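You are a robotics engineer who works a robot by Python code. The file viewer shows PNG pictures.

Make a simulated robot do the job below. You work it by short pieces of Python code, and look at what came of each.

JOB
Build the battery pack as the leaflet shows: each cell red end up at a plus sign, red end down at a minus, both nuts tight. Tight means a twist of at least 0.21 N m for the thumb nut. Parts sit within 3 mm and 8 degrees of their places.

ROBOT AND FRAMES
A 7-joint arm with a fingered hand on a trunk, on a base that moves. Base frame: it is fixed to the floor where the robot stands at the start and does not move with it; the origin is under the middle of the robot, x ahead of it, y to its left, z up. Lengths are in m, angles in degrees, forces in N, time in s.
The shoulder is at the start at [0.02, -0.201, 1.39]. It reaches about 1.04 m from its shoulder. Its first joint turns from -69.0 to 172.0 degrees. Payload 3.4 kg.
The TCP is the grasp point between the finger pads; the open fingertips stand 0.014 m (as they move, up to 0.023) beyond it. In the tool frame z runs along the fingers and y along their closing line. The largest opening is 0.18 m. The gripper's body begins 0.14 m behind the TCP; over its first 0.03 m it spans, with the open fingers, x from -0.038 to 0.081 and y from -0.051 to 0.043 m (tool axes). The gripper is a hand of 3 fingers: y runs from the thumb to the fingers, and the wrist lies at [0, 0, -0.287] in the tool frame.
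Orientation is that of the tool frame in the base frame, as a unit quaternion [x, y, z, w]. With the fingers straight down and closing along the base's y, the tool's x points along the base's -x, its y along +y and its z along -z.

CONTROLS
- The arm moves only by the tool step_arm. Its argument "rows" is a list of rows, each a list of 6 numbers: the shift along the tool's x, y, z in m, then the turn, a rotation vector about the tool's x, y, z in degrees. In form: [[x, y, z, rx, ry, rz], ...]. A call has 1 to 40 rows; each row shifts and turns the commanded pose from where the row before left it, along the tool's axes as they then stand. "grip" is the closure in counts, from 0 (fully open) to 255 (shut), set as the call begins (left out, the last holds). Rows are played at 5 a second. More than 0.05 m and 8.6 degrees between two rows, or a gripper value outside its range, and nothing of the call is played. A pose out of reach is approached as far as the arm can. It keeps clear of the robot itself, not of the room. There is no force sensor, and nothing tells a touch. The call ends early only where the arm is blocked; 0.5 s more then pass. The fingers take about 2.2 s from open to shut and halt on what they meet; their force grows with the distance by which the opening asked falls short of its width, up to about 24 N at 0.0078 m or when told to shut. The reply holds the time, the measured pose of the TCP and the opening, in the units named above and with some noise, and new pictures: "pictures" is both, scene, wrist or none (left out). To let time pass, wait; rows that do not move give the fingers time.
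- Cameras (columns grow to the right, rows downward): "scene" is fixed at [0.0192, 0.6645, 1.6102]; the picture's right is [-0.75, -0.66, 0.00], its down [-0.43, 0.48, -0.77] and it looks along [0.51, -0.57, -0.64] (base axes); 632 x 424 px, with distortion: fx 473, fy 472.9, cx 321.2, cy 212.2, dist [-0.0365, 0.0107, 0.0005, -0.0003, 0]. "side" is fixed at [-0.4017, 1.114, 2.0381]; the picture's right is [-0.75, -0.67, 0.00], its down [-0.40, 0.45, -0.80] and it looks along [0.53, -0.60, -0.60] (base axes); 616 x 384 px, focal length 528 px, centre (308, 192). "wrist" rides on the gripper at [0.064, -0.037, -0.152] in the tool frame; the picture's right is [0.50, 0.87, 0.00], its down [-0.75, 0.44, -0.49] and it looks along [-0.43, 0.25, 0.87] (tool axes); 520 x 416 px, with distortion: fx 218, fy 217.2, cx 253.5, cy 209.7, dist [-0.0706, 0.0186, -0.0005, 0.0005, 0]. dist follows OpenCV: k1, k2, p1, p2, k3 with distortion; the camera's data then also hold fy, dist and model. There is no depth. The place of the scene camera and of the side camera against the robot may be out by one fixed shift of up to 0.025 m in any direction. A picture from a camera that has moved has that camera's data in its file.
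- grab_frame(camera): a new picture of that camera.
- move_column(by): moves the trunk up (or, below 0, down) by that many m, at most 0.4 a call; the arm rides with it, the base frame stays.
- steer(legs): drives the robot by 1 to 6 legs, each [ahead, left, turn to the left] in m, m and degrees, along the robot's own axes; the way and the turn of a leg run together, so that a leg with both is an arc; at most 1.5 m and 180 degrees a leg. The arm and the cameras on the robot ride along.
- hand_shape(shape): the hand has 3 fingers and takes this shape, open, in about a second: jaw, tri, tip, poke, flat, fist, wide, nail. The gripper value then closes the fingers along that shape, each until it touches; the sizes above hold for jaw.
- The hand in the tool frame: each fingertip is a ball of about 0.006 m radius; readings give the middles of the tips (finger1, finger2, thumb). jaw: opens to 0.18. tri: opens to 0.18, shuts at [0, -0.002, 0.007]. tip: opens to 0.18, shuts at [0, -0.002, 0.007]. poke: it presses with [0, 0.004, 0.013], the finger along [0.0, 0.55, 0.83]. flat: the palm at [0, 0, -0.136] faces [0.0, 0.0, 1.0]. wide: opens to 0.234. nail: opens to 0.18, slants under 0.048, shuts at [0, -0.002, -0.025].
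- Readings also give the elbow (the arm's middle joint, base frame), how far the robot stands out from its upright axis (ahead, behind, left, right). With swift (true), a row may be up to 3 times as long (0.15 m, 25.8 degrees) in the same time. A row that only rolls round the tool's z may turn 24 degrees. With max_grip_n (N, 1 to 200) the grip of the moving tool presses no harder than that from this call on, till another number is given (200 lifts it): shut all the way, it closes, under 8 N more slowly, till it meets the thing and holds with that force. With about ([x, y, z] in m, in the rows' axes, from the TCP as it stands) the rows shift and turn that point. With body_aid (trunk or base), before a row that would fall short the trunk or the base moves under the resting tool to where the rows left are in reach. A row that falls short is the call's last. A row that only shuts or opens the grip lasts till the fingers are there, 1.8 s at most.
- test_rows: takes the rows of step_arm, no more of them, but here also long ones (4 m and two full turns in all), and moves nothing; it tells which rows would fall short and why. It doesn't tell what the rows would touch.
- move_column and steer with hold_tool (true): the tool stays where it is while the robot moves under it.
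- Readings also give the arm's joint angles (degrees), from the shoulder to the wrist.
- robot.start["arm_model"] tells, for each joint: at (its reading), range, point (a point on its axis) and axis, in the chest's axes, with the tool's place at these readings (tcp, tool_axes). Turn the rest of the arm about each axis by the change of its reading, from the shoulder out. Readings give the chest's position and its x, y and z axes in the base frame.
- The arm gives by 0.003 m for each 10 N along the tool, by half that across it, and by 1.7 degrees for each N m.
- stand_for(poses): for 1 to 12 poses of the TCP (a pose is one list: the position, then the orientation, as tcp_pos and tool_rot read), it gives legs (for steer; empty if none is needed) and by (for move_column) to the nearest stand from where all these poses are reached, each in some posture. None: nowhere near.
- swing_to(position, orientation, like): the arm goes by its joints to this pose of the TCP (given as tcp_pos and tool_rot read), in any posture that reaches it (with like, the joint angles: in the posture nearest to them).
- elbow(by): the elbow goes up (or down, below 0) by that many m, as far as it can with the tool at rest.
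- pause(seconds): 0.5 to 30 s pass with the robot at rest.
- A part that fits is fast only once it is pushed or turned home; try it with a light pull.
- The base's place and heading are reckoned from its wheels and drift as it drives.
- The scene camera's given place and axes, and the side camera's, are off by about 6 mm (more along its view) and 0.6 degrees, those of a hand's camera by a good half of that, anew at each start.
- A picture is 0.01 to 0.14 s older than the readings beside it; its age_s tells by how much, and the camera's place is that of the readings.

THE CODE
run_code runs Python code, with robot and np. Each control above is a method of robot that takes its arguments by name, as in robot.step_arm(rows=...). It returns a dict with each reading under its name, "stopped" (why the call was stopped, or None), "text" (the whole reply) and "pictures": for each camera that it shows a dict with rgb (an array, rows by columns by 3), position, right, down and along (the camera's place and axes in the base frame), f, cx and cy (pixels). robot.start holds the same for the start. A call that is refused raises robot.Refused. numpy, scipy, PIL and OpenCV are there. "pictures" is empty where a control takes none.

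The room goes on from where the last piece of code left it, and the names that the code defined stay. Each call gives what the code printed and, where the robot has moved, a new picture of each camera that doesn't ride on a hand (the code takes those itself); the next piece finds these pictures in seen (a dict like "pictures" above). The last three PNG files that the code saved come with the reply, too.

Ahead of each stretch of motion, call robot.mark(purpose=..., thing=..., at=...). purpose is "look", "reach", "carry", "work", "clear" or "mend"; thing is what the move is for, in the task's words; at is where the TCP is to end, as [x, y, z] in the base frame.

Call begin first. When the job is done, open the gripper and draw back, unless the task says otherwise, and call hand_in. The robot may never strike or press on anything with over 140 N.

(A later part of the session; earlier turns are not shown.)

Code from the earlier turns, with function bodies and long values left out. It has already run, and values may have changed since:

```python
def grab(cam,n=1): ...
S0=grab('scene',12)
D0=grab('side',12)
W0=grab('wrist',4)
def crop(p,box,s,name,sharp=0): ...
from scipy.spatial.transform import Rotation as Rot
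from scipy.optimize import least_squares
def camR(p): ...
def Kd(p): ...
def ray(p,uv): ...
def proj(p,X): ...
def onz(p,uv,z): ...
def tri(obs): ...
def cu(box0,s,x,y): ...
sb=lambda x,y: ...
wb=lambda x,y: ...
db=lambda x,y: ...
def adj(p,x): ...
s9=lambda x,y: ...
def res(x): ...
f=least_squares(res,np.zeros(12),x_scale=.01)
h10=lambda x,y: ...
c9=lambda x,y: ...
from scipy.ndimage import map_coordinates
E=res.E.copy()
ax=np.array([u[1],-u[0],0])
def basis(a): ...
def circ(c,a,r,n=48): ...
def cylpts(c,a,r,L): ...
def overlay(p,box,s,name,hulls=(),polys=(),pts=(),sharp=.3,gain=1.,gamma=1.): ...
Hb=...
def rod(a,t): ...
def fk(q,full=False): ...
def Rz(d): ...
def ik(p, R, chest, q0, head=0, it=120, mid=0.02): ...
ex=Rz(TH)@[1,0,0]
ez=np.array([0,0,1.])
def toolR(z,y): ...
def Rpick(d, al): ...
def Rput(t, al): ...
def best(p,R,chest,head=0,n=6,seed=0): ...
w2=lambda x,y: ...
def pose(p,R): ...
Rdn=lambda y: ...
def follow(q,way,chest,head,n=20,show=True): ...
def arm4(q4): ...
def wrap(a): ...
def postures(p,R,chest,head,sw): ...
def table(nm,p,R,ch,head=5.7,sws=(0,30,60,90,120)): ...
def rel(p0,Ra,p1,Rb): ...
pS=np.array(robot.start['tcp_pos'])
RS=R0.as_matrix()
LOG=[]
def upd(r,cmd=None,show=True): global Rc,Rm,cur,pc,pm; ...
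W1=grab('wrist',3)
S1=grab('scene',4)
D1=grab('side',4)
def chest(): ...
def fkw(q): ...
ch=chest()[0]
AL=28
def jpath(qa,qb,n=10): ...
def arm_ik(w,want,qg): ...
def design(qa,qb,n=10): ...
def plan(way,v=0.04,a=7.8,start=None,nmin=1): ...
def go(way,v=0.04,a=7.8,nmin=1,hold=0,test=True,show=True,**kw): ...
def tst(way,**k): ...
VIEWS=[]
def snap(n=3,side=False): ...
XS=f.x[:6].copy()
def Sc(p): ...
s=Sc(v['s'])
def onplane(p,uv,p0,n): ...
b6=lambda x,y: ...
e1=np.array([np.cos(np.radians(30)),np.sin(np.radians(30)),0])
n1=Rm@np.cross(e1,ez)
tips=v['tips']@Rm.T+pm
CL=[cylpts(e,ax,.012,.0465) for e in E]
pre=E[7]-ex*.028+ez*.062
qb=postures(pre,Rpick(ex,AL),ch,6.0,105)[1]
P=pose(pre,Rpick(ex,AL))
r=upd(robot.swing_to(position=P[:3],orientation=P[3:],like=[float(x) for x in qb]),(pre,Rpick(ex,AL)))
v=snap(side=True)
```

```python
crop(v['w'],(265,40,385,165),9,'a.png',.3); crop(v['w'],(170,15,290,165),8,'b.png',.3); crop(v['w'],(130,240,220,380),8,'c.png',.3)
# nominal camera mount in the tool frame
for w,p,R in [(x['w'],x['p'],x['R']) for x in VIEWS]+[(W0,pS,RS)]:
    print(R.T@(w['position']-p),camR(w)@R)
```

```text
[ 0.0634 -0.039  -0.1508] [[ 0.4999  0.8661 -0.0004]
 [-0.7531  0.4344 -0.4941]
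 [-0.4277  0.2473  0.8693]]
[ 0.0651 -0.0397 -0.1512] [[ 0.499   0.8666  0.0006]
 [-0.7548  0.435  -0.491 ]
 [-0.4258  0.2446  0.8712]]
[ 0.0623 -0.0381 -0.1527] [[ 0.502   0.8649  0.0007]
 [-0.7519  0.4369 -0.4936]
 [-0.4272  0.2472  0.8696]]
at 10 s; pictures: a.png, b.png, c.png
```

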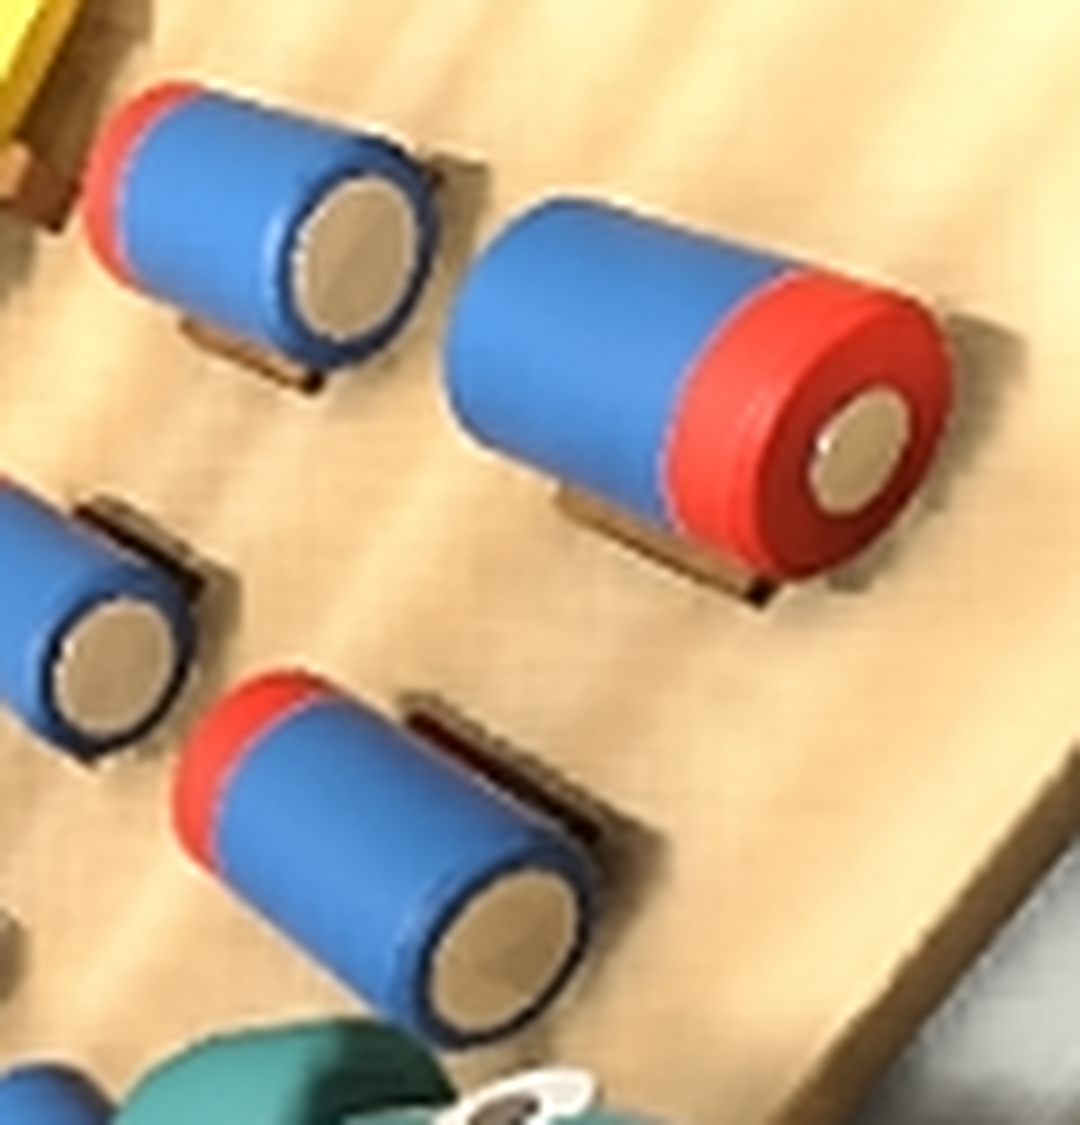

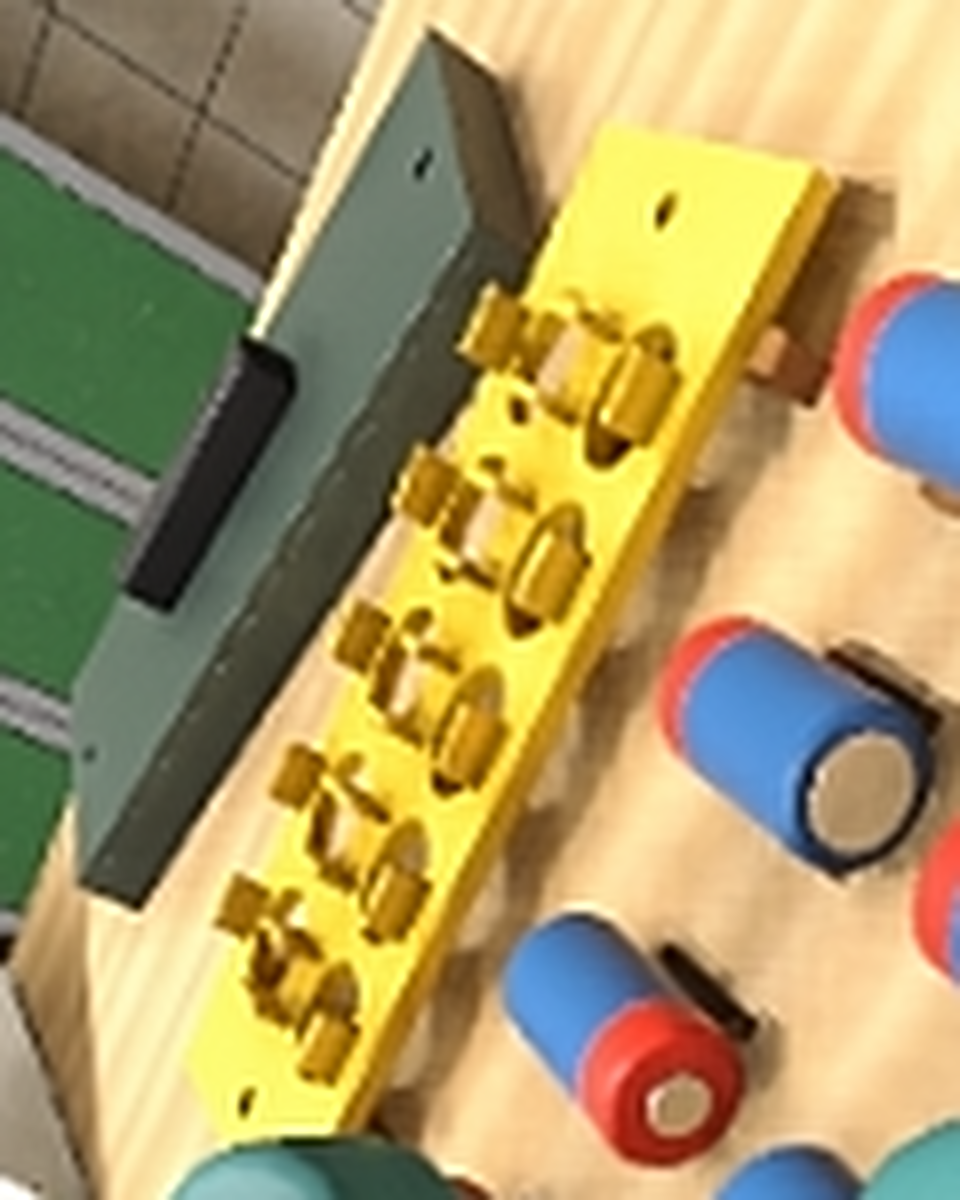

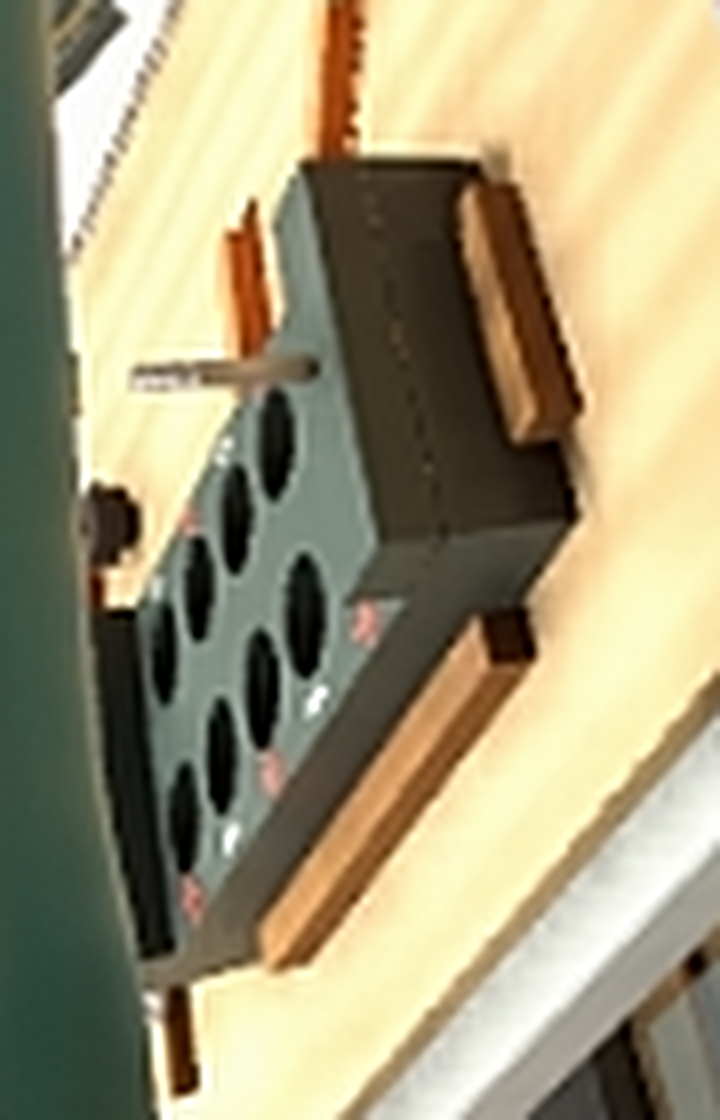

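```python
L1=LOG[0]; p1=np.array(L1['tcp_pos']); R1=Rot.from_quat(L1['tool_rot']).as_matrix()
print(R1.T@(W1['position']-p1),camR(W1)@R1)
V_start={'w':W0,'s':S0,'d':D0,'p':pS,'R':RS,'tips':np.array(robot.start['fingertips']),'t':0}
V_steer={'w':W1,'s':S1,'d':D1,'p':p1,'R':R1,'tips':np.array(L1['fingertips']),'t':2.1}
FD=np.array([[np.cos(np.radians(a)),np.sin(np.radians(a)),0] for a in (30,150,270)])
LK=[.0695,.050,.0394]
def finger(tip,i):
    e=FD[i]; rho=tip@e; z=tip[2]
    def chain(x):
        an=[x[0],x[0]-x[1],x[0]-x[1]*5/3]; P=[np.array([.034,-.134])]
        for l,a in zip(LK,an): P.append(P[-1]+l*np.array([np.sin(a),np.cos(a)]))
        return np.array(P),an
    o=least_squares(lambda x:chain(x)[0][-1]-[rho,z],[.45,.6]); P,an=chain(o.x)
    J=np.array([e*a+ez*b for a,b in P]); d=(J[3]-J[2])/LK[2]; back=e*np.cos(an[2])-ez*np.sin(an[2])
    return J,(J[3]+back*.005-d*.002,J[3]+back*.005-d*.012)
def handcaps(tips,pad=True):
    C=[]
    for i in range(3):
        J,pd=finger(np.array(tips[i]),i)
        C+=[(J[0],J[1],.008),(J[1],J[2],.0075),(J[2],J[3],.0062)]
        if pad: C.append((pd[0],pd[1],.0125))
    return C
def ray_caps(o,X,caps,grow=0):
    # True where the sight line from o to X passes through a capsule
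    hit=np.zeros(len(X),bool); D=X-o; Ln=np.linalg.norm(D,axis=1); D=D/Ln[:,None]
    for a,b,r in caps:
        n=max(2,int(np.linalg.norm(b-a)/(r*.5))+1); C=a+(b-a)*np.linspace(0,1,n)[:,None]-o
        t=np.clip(D@C.T,0,Ln[:,None]); d2=(C*C).sum(1)[None]-2*t*(D@C.T)+t*t
        hit|=(d2<(r+grow)**2).any(1)
    return hit
def worldcaps(v):
    C=[(v['p']+v['R']@a,v['p']+v['R']@b,r) for a,b,r in handcaps(v['tips'])]
    return C
def bodycaps(v): return [(v['p']+v['R']@[0,0,-.16],v['p']+v['R']@[0,0,-.3],.055)]
def chan(im,k):
    R,G,B=im[...,0],im[...,1],im[...,2]
    return {'blue':B-R,'red':R-G,'rb':R-B,'g':G,'dark':-(R+G+B)/3,'lum':(R+G+B)/3,'yel':(R+G)/2-B,'b':B,'nb':-B,'nr':-R,'r':R,'ng':-G}[k]
def find_edges(im,uv,nrm,k,rad=3.,thr=12):
    # nrm points from the high side to the low side
    s=np.arange(-rad-1.5,rad+1.501,.25); P=uv[:,None]+s[None,:,None]*nrm[:,None]
    pr=map_coordinates(chan(im,k),[P[...,1],P[...,0]],order=1,mode='nearest')
    g=-(pr[:,4:]-pr[:,:-4]); sg=s[2:-2]; ok=np.abs(sg)<=rad
    j=np.argmax(np.where(ok,g*(1-.25*(sg/rad)**2),-1e9),1); gm=g[np.arange(len(g)),j]
    w=np.clip(g-.35*gm[:,None],0,None)*(np.abs(sg[None]-sg[j][:,None])<=1.3)
    off=(w*sg).sum(1)/(w.sum(1)+1e-9)
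    H,Wd=im.shape[:2]; good=(gm>thr)&(np.abs(sg[j])<rad-.01)&(uv[:,0]>5)&(uv[:,0]<Wd-6)&(uv[:,1]>5)&(uv[:,1]<H-6)
    return uv+off[:,None]*nrm,good,gm
# cell: centre c, axis a (towards the red end); shape = r, half length, red boundary, rounding, minus disc r, button r, button height
SHAPE=np.array([.012,.0232,.0125,.0012,.0088,.0045,.0008])
def cell_xyz(c,a,sh,spec):
    kind,s,th=spec; r,h,b,ch_,rm,rb,hb=sh; b1,b2=basis(a)
    # kinds 0 side, 1 red rim, 2 blue rim, 3 boundary, 4 minus disc, 5 button
    rr=np.choose(kind,[r+0*s,r-ch_*(1-np.cos(s)),r-ch_*(1-np.cos(s)),r+0*s,rm+0*s,rb+0*s])
    aa=np.choose(kind,[s,h-ch_+ch_*np.sin(s),-(h-ch_+ch_*np.sin(s)),b+0*s,-h+0*s,h+hb+0*s])
    return c+aa[:,None]*a+rr[:,None]*(np.outer(np.cos(th),b1)+np.outer(np.sin(th),b2))
def cell_spec(c,a,sh,o,n=40,inner=True):
    r,h,b,ch_,rm,rb,hb=sh; b1,b2=basis(a); d=o-c; da=d@a; dr=np.hypot(d@b1,d@b2); t0=np.arctan2(d@b2,d@b1); dt=np.arccos(r/dr)
    K=[];Sx=[];T=[];N=[];C=[]
    rad=lambda t:np.cos(t)*b1+np.sin(t)*b2
    for t in (t0+dt,t0-dt):
        for s in np.linspace(-h+.003,h-.003,n//3):
            if abs(s-b)>.0018: K.append(0);Sx.append(s);T.append(t);N.append(rad(t));C.append('red' if s>b else 'blue')
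    for t in np.linspace(0,2*np.pi,n,endpoint=False)+t0:
        u=rad(t); facing=(d@u-r)
        for kind,sg in ((1,1),(2,-1)):
            ea=sg*da-h
            if facing*ea<0:
                ph=np.arctan(-facing/ea); K.append(kind);Sx.append(ph);T.append(t);N.append(u*np.cos(ph)+sg*a*np.sin(ph));C.append('red' if sg>0 else 'blue')
        if inner:
            if facing>.3*dr: K.append(3);Sx.append(0);T.append(t);N.append(-a);C.append('rb')
            if -da-h>.3*np.linalg.norm(d): K.append(4);Sx.append(0);T.append(t);N.append(u);C.append('rb')
            if da-h>.4*np.linalg.norm(d) and len(T)%2: K.append(5);Sx.append(0);T.append(t);N.append(u);C.append('g')
    return (np.array(K),np.array(Sx,float),np.array(T)),np.array(N),np.array(C)
def img_normals(cam,X,N,Tg):
    uv=proj(cam,X); t=proj(cam,X+Tg*1e-4)-uv; t/=np.linalg.norm(t,axis=1)[:,None]+1e-12
    n=np.c_[-t[:,1],t[:,0]]; m=proj(cam,X+N*1e-4)-uv
    return uv,n*np.sign((n*m).sum(1))[:,None]
def cell_obs(cam,c,a,sh,caps,rad=3.,n=40,inner=True,grow=.001):
    o=cam['position']; spec,N,C=cell_spec(c,a,sh,o,n,inner); X=cell_xyz(c,a,sh,spec); b1,b2=basis(a)
    Tg=np.where((spec[0]==0)[:,None],a[None],-np.outer(np.sin(spec[2]),b1)+np.outer(np.cos(spec[2]),b2))
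    uv,nr=img_normals(cam,X,N,Tg); ok=~ray_caps(o,X,caps,grow)&(((X-o)@cam['along'])>.02)
    e=uv.copy()
    for k in set(C):
        m=C==k; e[m],g,_=find_edges(cam['rgbf'],uv[m],nr[m],k,rad,thr=25); ok[m]&=g
    return tuple(x[ok] for x in spec),e[ok],nr[ok]
def ring_obs(cam,c,a,r,caps,k='dark',rad=2.5,n=32,grow=.001,thr=10,arc=None):
    b1,b2=basis(a); th=np.linspace(0,2*np.pi,n,endpoint=False); U=np.outer(np.cos(th),b1)+np.outer(np.sin(th),b2); X=c+r*U
    uv,nr=img_normals(cam,X,U,np.cross(a,U)); e,g,_=find_edges(cam['rgbf'],uv,nr,k,rad,thr)
    ok=g&~ray_caps(cam['position'],X,caps,grow)&(((X-cam['position'])@cam['along'])>.02)
    return U[ok],e[ok],nr[ok]
v=VIEWS[-1]
overlay(v['w'],(0,0,520,416),2,'a.png',polys=[np.array([a,b]) for a,b,r in worldcaps(v)])
```

```text
[ 0.0627 -0.0386 -0.1532] [[ 0.4996  0.8662  0.0012]
 [-0.7542  0.4357 -0.4914]
 [-0.4261  0.2446  0.8709]]
at 10 s; pictures: a.png
```

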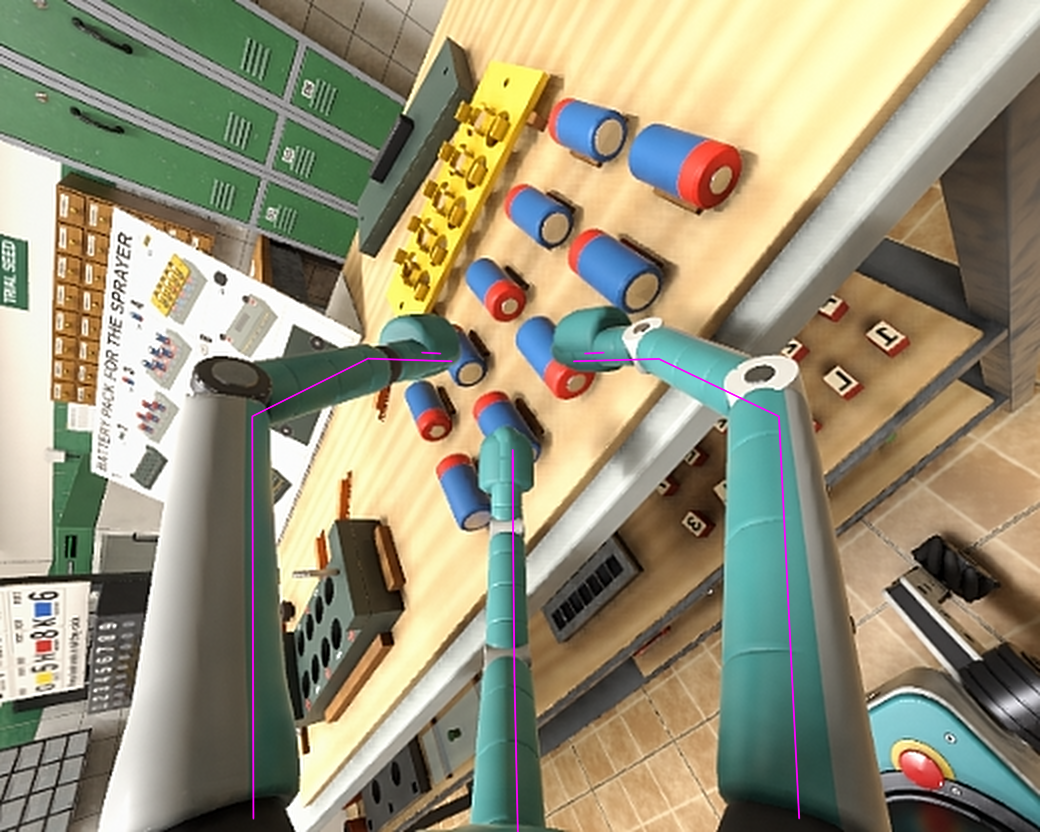

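```python
MP=np.array([.064,-.03695,-.152]); _al=np.radians(29.5); _r=np.array([.5,np.sqrt(.75),0]); _a=np.array([-np.sqrt(.75)*np.sin(_al),.5*np.sin(_al),np.cos(_al)]); MR=np.array([_r,np.cross(_a,_r),_a])
for v in [V_start,V_steer]+VIEWS: print(v['w']['position']-(v['p']+v['R']@MP), np.degrees(Rot.from_matrix(camR(v['w']).T@MR@v['R'].T).as_rotvec()))
def toolpose(v,mode):
    if mode=='tcp': return v['p'],v['R']
    M=camR(v['w']); U,_,Vt=np.linalg.svd(M); R=(U@Vt).T@MR
    return v['w']['position']-R@MP,R
def wcam(v,he,dv=None,mode='tcp'):
    p,R=toolpose(v,mode)
    if dv is not None: p=p+dv[:3]; R=Rot.from_rotvec(dv[3:]).as_matrix()@R
    q=dict(v['w']); q['position']=p+R@(MP+he[:3]); M=MR@Rot.from_rotvec(he[3:6]).as_matrix().T@R.T; q['right'],q['down'],q['along']=M
    if len(he)>6: q['f']=v['w']['f']*(1+he[6]); q['fy']=v['w']['fy']*(1+he[6])
    return q
REDNEAR=np.array([1,0,1,0,0,0,0,1,0,1],bool)
class Pk:
    def __init__(s,**k): s.d={a:np.array(b,float) for a,b in k.items()}
    def vec(s,keys): return np.concatenate([s.d[k].ravel() for k in keys])
    def put(s,keys,x):
        d=dict(s.d); i=0
        for k in keys: n=d[k].size; d[k]=x[i:i+n].reshape(d[k].shape); i+=n
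        return d
def holes(h):
    x,y,z,yaw,pit,row=h[:6]; R=Rz(np.degrees(yaw))
    return np.array([[x,y,z]+R@[s*row/2,(2-i)*pit,0] for s in (1,-1) for i in range(5)])
def cellpose(d,i):
    x,y,yaw=d['cells'][i]; a=np.array([np.cos(yaw),np.sin(yaw),0]); return np.array([x,y,d['cz'][0]]),(-a if REDNEAR[i] else a)
C0=E+ax*.0232+np.array([.003,0,0])
M=Pk(he=np.zeros(7),sc=XS,cells=np.c_[C0[:,:2],np.full(10,np.radians(5.6))],cz=[.886],sh=SHAPE,hold=np.r_[Hb.mean(0),np.radians(5.9),.0338,.0437,.0128],bias=np.zeros(4),dv=np.zeros((3,6)))
for v in [V_steer]+VIEWS: v['cells']=list(range(10)); v['holes']=list(range(10))
def camof(d,key,vs,mode):
    return adj(S0,d['sc']) if key=='s' else wcam(vs[key],d['he'],d['dv'][key],mode)
def gather(d,vs,mode,rad):
    O=[]
    for key in ['s']+list(range(len(vs))):
        cam=camof(d,key,vs,mode); v=None if key=='s' else vs[key]
        caps=[] if v is None else worldcaps(v)
        present=list(range(10)) if v is None else v['cells']
        for i in present:
            c,a=cellpose(d,i); oc=[(cellpose(d,j)[0]-a*.013,cellpose(d,j)[0]+a*.013,.0135) for j in present if j!=i]
            dist=np.linalg.norm(c-cam['position']); px=cam['f']*.012/dist
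            if (c-cam['position'])@cam['along']<.3*dist: continue
            sp,e,n=cell_obs(cam,c,a,d['sh'],caps+oc,rad=min(rad,px*.5),n=int(np.clip(px*4,20,48)),inner=px>7,grow=.002)
            if len(e)>6: O.append((key,'cell',i,sp,e,n))
        H=holes(d['hold']); Rh=Rz(np.degrees(d['hold'][3])); hc=H.mean(0)
        hcaps=[(hc+Rh@[0,s*.098,.015],hc+Rh@[0,s*.098,.055],.004) for s in (1,-1)]+[(hc+Rh@[-.045,s*.097,.008],hc+Rh@[.045,s*.097,.008],.0115) for s in (1,-1)]
        for i in (range(10) if v is None else v['holes']):
            dd=cam['position']-H[i]; dist=np.linalg.norm(dd); px=cam['f']*.013/dist*dd[2]/dist
            if px<3 or -dd@cam['along']<.3*dist: continue
            U,e,n=ring_obs(cam,H[i],ez,d['hold'][6],caps+hcaps+([] if v is None else v.get('extra',[])),rad=min(rad,px*.6),n=28,grow=.002)
            if len(e)>6: O.append((key,'hole',i,U,e,n))
    return O
def resid(d,O,vs,mode,sdv=(.0004,.1),parts=False):
    cams={k:camof(d,k,vs,mode) for k in set(o[0] for o in O)}; H=holes(d['hold']); r=[]
    for key,kind,i,sp,e,n in O:
        if kind=='cell': c,a=cellpose(d,i); X=cell_xyz(c,a,d['sh'],sp); b=d['bias'][0 if key=='s' else 1]*(sp[0]<3)
        else: X=H[i]+d['hold'][6]*sp; b=d['bias'][2 if key=='s' else 3]
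        r.append((((proj(cams[key],X)-e)*n).sum(1)+b)/.35)
    if parts: return r
    pr=[d['he'][:3]/.003,d['he'][3:6]/.008,d['he'][6:]/.005,d['sc'][:3]/.015,d['sc'][3:]/.01,(d['sh']-SHAPE)/.002,d['bias']/.3,d['dv'][:,:3].ravel()/sdv[0],d['dv'][:,3:].ravel()/np.radians(sdv[1]),(d['cells'][:,2]-d['cells'][:,2].mean())/.01]
    r=np.concatenate(r); r=np.sign(r)*np.sqrt(2*np.log1p(r*r/2))
    return np.concatenate([r]+pr)
def ba(M,vs,mode,rads=(4,2.5,1.5),keys=None,**kw):
    keys=keys or list(M.d)
    for rad in rads:
        O=gather(M.d,vs,mode,rad)
        o=least_squares(lambda x:resid(M.put(keys,x),O,vs,mode,**kw),M.vec(keys),x_scale='jac',max_nfev=8); M.d=M.put(keys,o.x)
        print(rad,len(o.fun),round(o.cost,1))
    return O,o
import copy,time
vs=[V_steer]+VIEWS
t=time.time(); MA=copy.deepcopy(M); O,o=ba(MA,vs,'tcp'); print(time.time()-t)
def rep(M):
    for k,x in M.d.items():
        if k!='cells': print(k,np.round(x*1e3,2).tolist())
rep(MA); print(MA.d['cells'])
cam=camof(MA.d,2,vs,'tcp')
def cellhull(c,a,sh):
    r,h,b,ch_=sh[:4]; return np.concatenate([circ(c+a*s*(h-ch_+ch_*np.sin(p)),a,r-ch_*(1-np.cos(p))) for s in (1,-1) for p in (0,.8,1.57)])
overlay(cam,(130,30,390,380),4,'a.png',hulls=[cellhull(*cellpose(MA.d,i),MA.d['sh']) for i in range(10)],polys=[circ(h,ez,MA.d['hold'][6]) for h in holes(MA.d['hold'])]+[np.array([a,b]) for a,b,r in worldcaps(vs[2])])
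```

```text
[ 0.0017 -0.0012  0.0007] [ 0.0029 -0.0898  0.1323]
[ 0.0015 -0.0015  0.0012] [-0.094   0.017  -0.0253]
[ 0.0022 -0.0009 -0.0005] [ 0.1079 -0.0087  0.0361]
[ 0.0021 -0.0009  0.0021] [ 0.0355 -0.072  -0.0866]
4 1909 993.3
2.5 1780 518.3
1.5 1797 445.3
27.080711841583252
he [0.32, -1.68, -0.66, -6.9, 2.15, 10.84, 0.37]
sc [-3.69, 9.81, 1.23, -6.01, 3.29, -17.15]
cz [887.03]
sh [12.73, 23.47, 13.08, 0.64, 8.69, 4.37, -0.12]
hold [248.96, 454.26, 1262.58, 85.29, 16.68, 21.61, 6.51]
bias [-617.7, -231.53, -154.94, 0.0]
dv [[-0.09, 0.11, -0.09, -0.74, 0.74, 0.64], [0.16, -0.09, 0.1, 0.8, -0.26, 1.01], [-0.07, -0.02, -0.02, 1.43, 0.49, -0.93]]
[[ 0.5566 -0.0161  0.0969]
 [ 0.5612 -0.0708  0.086 ]
 [ 0.5663 -0.1255  0.0969]
 [ 0.5705 -0.1802  0.0891]
 [ 0.575  -0.2349  0.0898]
 [ 0.4724 -0.0233  0.0814]
 [ 0.4771 -0.0782  0.0896]
 [ 0.4823 -0.1331  0.0931]
 [ 0.4867 -0.1879  0.0915]
 [ 0.4921 -0.2425  0.0916]]
at 10 s; pictures: a.png
```

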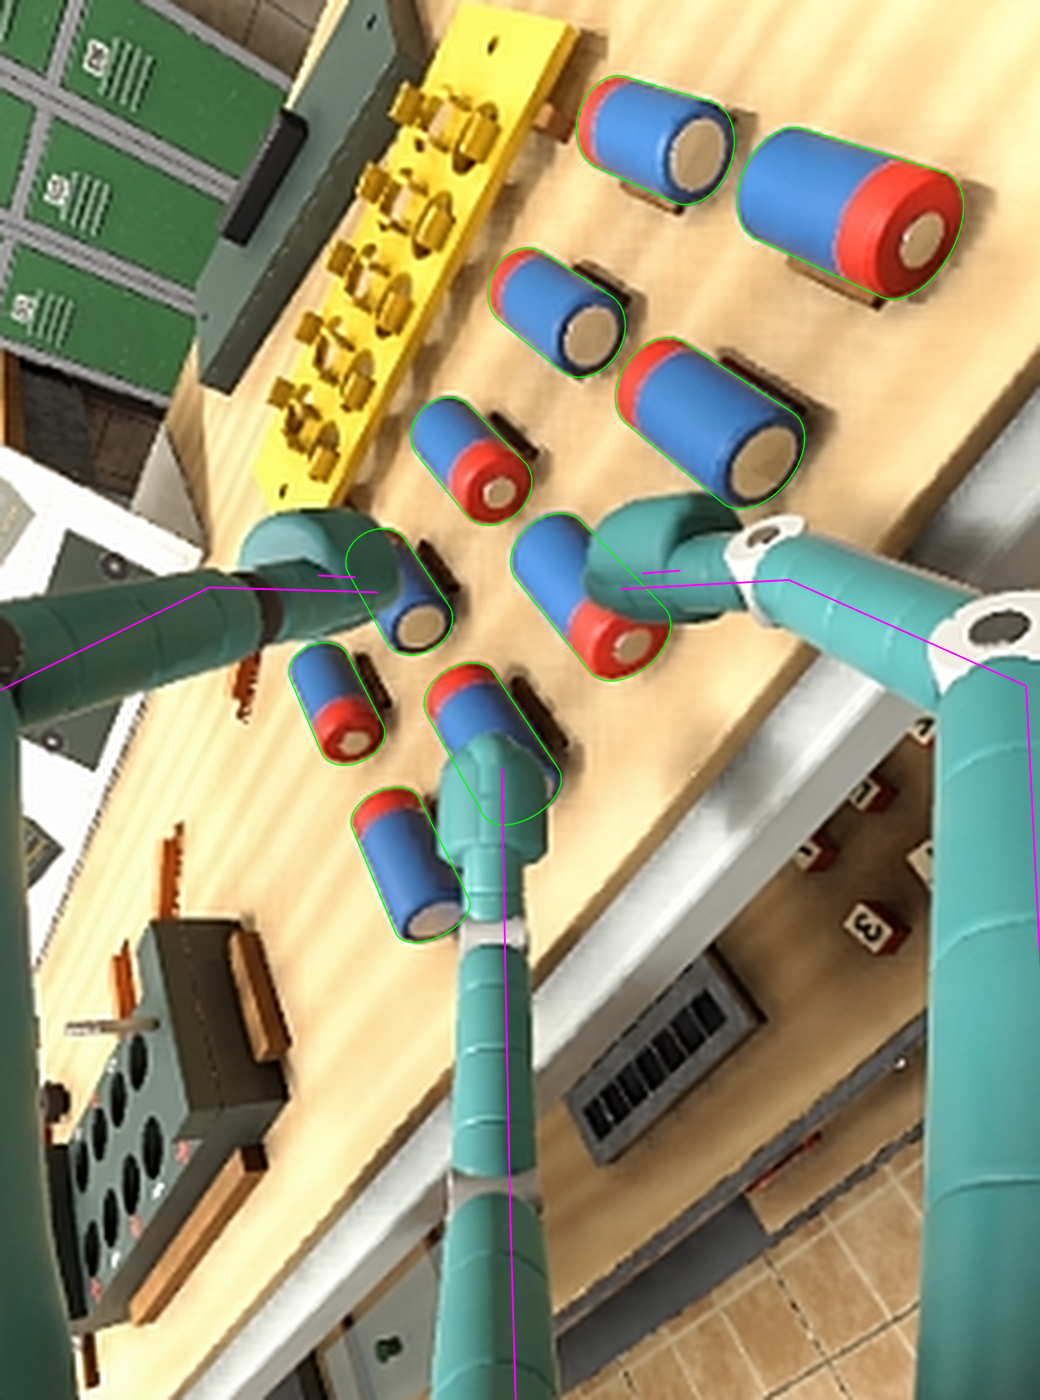

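```python
import inspect
def gather(d,vs,mode,rad,keys=None):
    O=[]
    for key in (['s']+list(range(len(vs))) if keys is None else keys):
        cam=camof(d,key,vs,mode); v=None if key=='s' else vs[key]
        caps=[] if v is None else worldcaps(v)+v.get('extra',[])
        present=list(range(10)) if v is None else v['cells']
        for i in present:
            c,a=cellpose(d,i); oc=[(cellpose(d,j)[0]-a*.013,cellpose(d,j)[0]+a*.013,.0135) for j in present if j!=i]
            dist=np.linalg.norm(c-cam['position']); px=cam['f']*.012/dist
            if (c-cam['position'])@cam['along']<.5*dist: continue
            sp,e,n=cell_obs(cam,c,a,d['sh'],caps+oc,rad=min(rad,px*.5),n=int(np.clip(px*3,16,40)),inner=px>7,grow=.003)
            if len(e)>6: O.append((key,'cell',i,sp,e,n))
        H=holes(d['hold']); Rh=Rz(np.degrees(d['hold'][3])); hc=H.mean(0)
        hcaps=[(hc+Rh@[0,s*.098,.015],hc+Rh@[0,s*.098,.05],.003) for s in (1,-1)]+[(hc+Rh@[-.045,s*.095,.008],hc+Rh@[.045,s*.095,.008],.008) for s in (1,-1)]
        for i in (range(10) if v is None else v['holes']):
            dd=cam['position']-H[i]; dist=np.linalg.norm(dd); px=cam['f']*.013/dist*dd[2]/dist
            if px<2.2 or -dd@cam['along']<.5*dist: continue
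            U,e,n=ring_obs(cam,H[i],ez,d['hold'][6],caps+hcaps,rad=min(rad,px*.7),n=24,grow=.002)
            if len(e)>6: O.append((key,'hole',i,U,e,n))
    return O
M.d['cells']=MA.d['cells'].copy(); M.d['sh']=MA.d['sh'].copy(); M.d['he']=MA.d['he'].copy(); M.d['sc']=MA.d['sc'].copy(); M.d['cz']=MA.d['cz'].copy()
h=onz(adj(S0,M.d['sc']),[h10(335,722),h10(446,616),h10(555,514),h10(660,417),h10(761,324),h10(505,828),h10(618,716),h10(725,609),h10(828,507),h10(927,411)],.903)
M.d['hold'][:3]=h.mean(0); M.d['hold'][3]=np.radians(5.0)
for mode in ('tcp','cam'):
    Mx=copy.deepcopy(M); O,o=ba(Mx,vs,mode,rads=(4,2,1.5),sdv=(.0001,.02)); print(mode,[(x[0],x[2],len(x[4])) for x in O if x[1]=='hole']); rep(Mx)
    if mode=='tcp': MA=Mx
    else: MB=Mx
```

```text
4 1566 493.5
2 1541 356.3
1.5 1519 290.2
tcp [('s', 0, 14), ('s', 1, 24), ('s', 2, 24), ('s', 3, 24), ('s', 4, 24), ('s', 5, 20), ('s', 6, 22), ('s', 7, 24), ('s', 8, 24), ('s', 9, 24), (0, 4, 7), (1, 3, 18), (1, 7, 24), (1, 8, 24), (1, 9, 10)]
he [-0.06, -0.73, -1.19, -4.72, 5.4, 12.05, 2.15]
sc [-4.38, 5.99, 2.36, -2.84, 1.93, -17.53]
cz [887.23]
sh [12.67, 23.47, 13.09, 0.73, 8.7, 5.42, 1.65]
hold [489.71, 225.73, 903.4, 83.81, 33.81, 43.94, 13.21]
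bias [-567.43, -204.63, -150.53, -77.68]
dv [[-0.05, 0.03, -0.03, -0.11, 0.17, 0.22], [0.07, -0.01, 0.05, 0.13, -0.22, 0.07], [-0.02, -0.02, -0.02, 0.2, 0.15, -0.22]]
4 1467 501.2
2 1518 369.4
1.5 1510 294.2
cam [('s', 0, 15), ('s', 1, 24), ('s', 2, 24), ('s', 3, 24), ('s', 4, 24), ('s', 5, 21), ('s', 6, 22), ('s', 7, 24), ('s', 8, 24), ('s', 9, 24), (1, 2, 17), (1, 3, 18), (1, 7, 24), (1, 8, 24), (1, 9, 10)]
he [1.74, -1.18, -2.99, -5.61, 4.1, 10.22, 5.89]
sc [0.36, -7.54, -2.94, -3.61, 1.8, -16.52]
cz [891.92]
sh [12.51, 23.2, 12.95, 0.82, 8.58, 5.36, 1.75]
hold [488.77, 217.94, 907.76, 84.99, 33.39, 43.31, 13.07]
bias [-574.89, -181.93, -164.2, -110.22]
dv [[-0.08, 0.06, -0.06, -0.03, 0.36, 0.22], [0.09, -0.07, 0.12, -0.0, -0.36, 0.01], [-0.01, 0.01, -0.06, 0.3, 0.27, -0.07]]
at 10 s; pictures: none, as the robot has not moved
```

```python
M=MA
def celldir(i):
    yaw=M.d['cells'][:,2].mean(); return np.array([np.cos(yaw),np.sin(yaw),0])
def grasp_pose(i,al,far=False,a=.009,hf=-.002):
    c,_=cellpose(M.d,i); d=celldir(i)*(-1 if far else 1); R=Rpick(d,al)
    return c+d*(a-M.d['sh'][1])+ez*hf-R@[0,.0103,.007],R
pg,Rg=grasp_pose(7,28); pg=pg+ez*.0007; print(pg)
robot.mark(purpose='reach',thing='first cell (red end up)',at=[float(x) for x in pg])
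r=go([(pg-ex*.010+ez*.016,Rg,.02),(pg,Rg,.008)],grip=201)
v=snap(); v['cells']=list(range(10)); v['holes']=list(range(10)); print(v['tips'], v['w']['position']-(v['p']+v['R']@MP))
cam=wcam(v,M.d['he'])
overlay(cam,(190,90,350,270),7,'a.png',hulls=[cellhull(*cellpose(M.d,i),M.d['sh']) for i in range(10)],pts=[v['tips']@Rm.T+pm])
crop(v['s'],(330,140,490,250),8,'b.png',.5)
```

```text
[ 0.4659 -0.1351  0.8983]
t 11.4 stop None tcp [ 0.4656 -0.1347  0.8982] err mm [-0.3  0.4 -0.1] deg [0.02 0.16 0.2 ] open 0.0376 q [-14.9, 60.9, -60.9, 121.5, -60.0, -61.0, -70.4]
[[ 0.0216  0.0132  0.008 ]
 [-0.0214  0.0135  0.008 ]
 [-0.0001 -0.0253  0.0072]] [ 0.001  -0.0002 -0.0014]
at 11 s; pictures: scene, side, a.png, b.png
```

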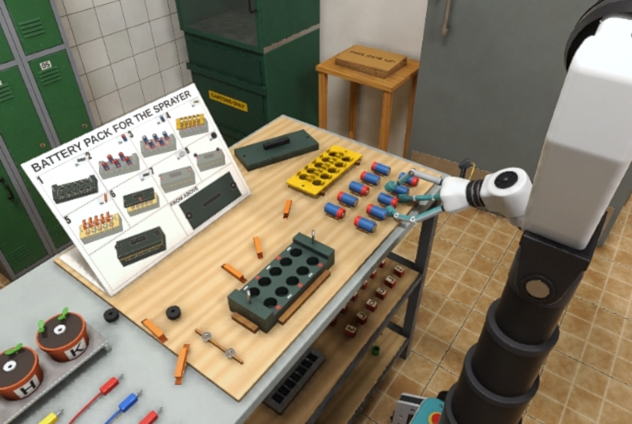

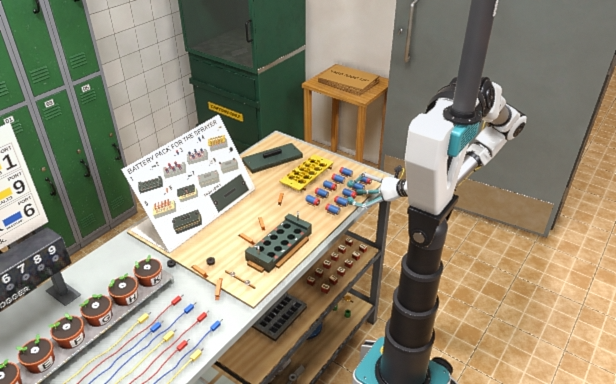

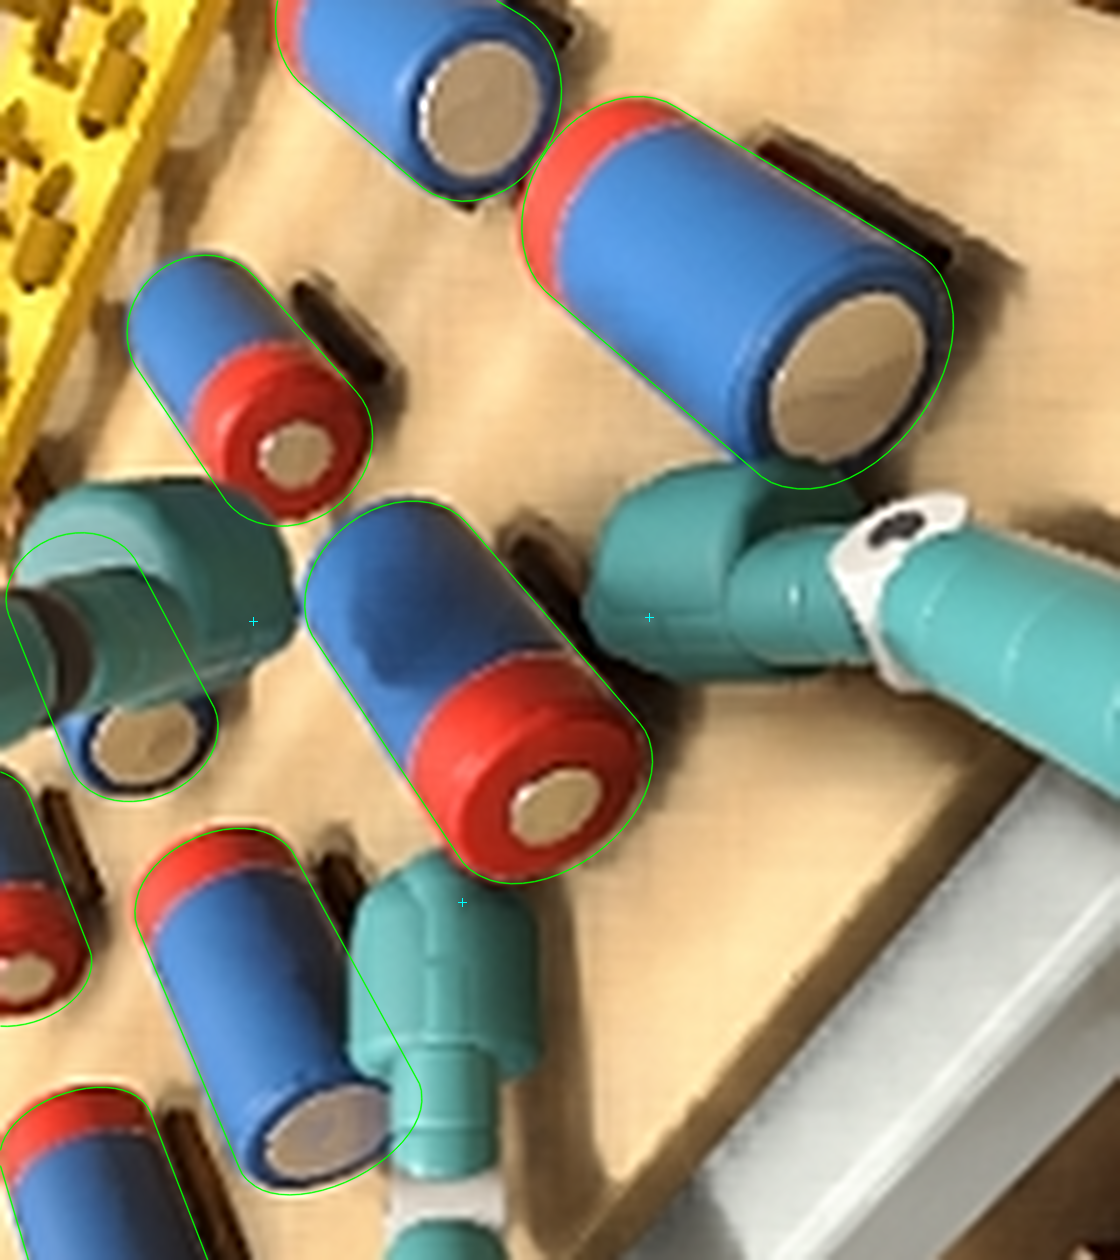

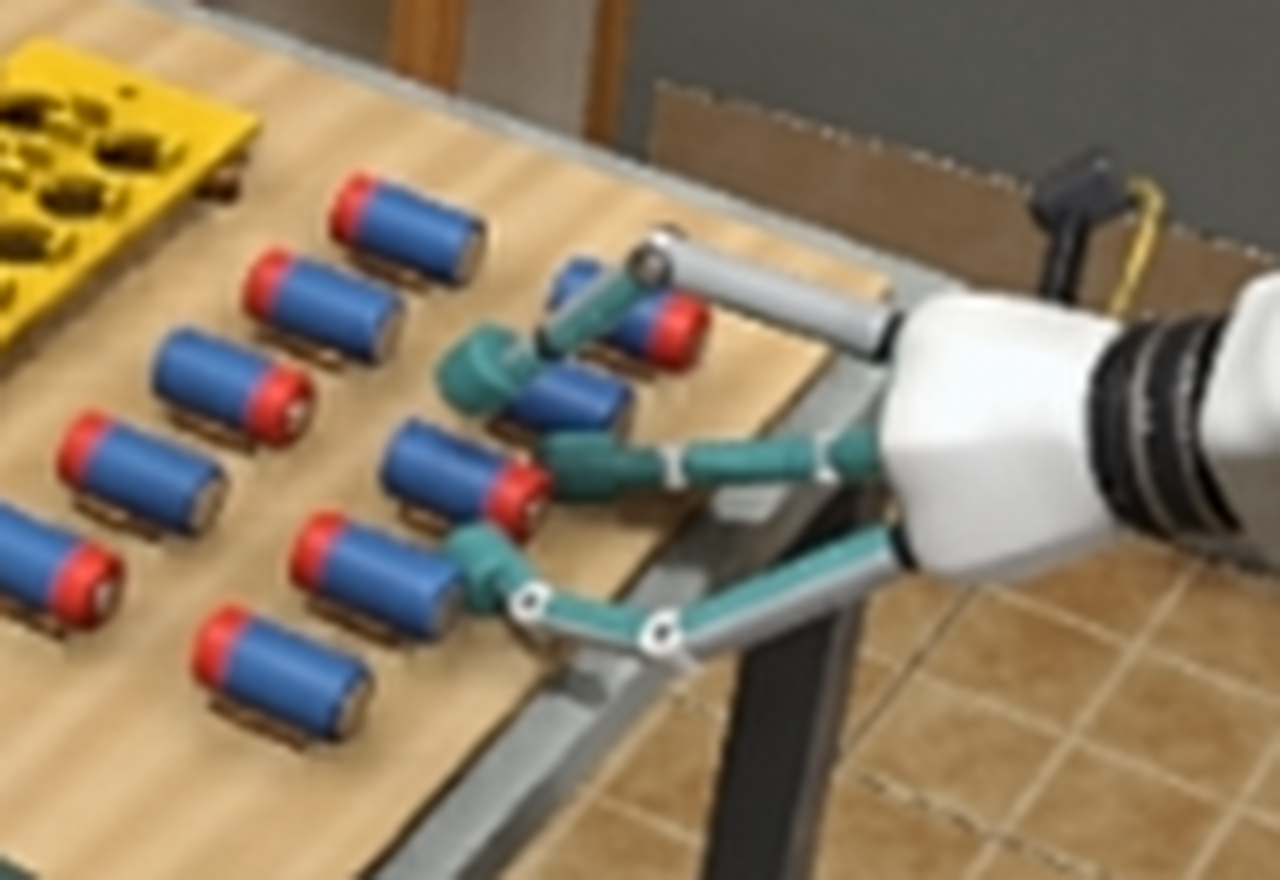

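```python
def teal_edges(im,row,x0,x1):
    pr=(im[row-1:row+2,x0:x1,1]-im[row-1:row+2,x0:x1,0]).mean(0); xs=np.arange(x0,x1); g=np.diff(pr); xm=xs[:-1]+.5
    def c(g):
        j=np.argmax(g); w=np.clip(g-.25*g[j],0,None)*(np.abs(np.arange(len(g))-j)<=2); return (w*xm).sum()/w.sum()
    return c(g),c(-g)
for nm,w in [('W0',W0),('W1',W1),('v0',VIEWS[0]['w']),('v1',VIEWS[1]['w']),('v2',VIEWS[2]['w'])]:
    print(nm,[(row,round(float(np.mean(e)),2),round(float(e[1]-e[0]),1)) for row in (228,238,252,275,285,300,315,340,365,390,405) for e in [teal_edges(w['rgbf'],row,230,280)] if 8<e[1]-e[0]<40])
crop(W1,(30,100,170,230),8,'a.png',.3); crop(W1,(340,100,480,230),8,'b.png',.3)
```

```text
W0 [(238, 269.92, 8.7), (252, 259.83, 10.2), (275, 249.55, 23.9), (285, 248.28, 32.9), (300, 257.14, 27.0), (315, 256.58, 9.8), (340, 247.88, 31.1), (365, 248.67, 35.8)]
W1 [(238, 237.11, 8.9), (275, 253.34, 14.6), (285, 253.51, 23.0), (315, 254.2, 15.9), (340, 254.0, 19.3), (365, 253.68, 25.7), (390, 253.51, 30.9), (405, 253.91, 33.4)]
v0 [(228, 253.14, 26.1), (238, 253.03, 26.0), (275, 252.58, 16.8), (285, 253.02, 17.8), (300, 253.03, 19.1), (340, 253.38, 24.7), (365, 253.54, 29.1), (390, 253.72, 33.0), (405, 253.51, 35.0)]
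v1 [(228, 252.51, 26.6), (238, 252.57, 27.1), (252, 252.37, 14.5), (275, 252.94, 17.9), (285, 252.91, 18.5), (300, 252.99, 19.8), (315, 253.11, 20.7), (340, 252.99, 25.6), (365, 252.87, 28.8), (390, 253.2, 33.9), (405, 253.3, 36.0)]
v2 [(228, 253.01, 27.0), (238, 253.02, 27.2), (252, 252.77, 15.1), (275, 253.3, 18.2), (285, 253.21, 18.6), (300, 253.23, 19.5), (315, 253.25, 20.8), (340, 253.51, 25.3), (365, 253.31, 29.7), (390, 253.53, 34.1), (405, 253.29, 36.6)]
at 11 s; pictures: a.png, b.png
```

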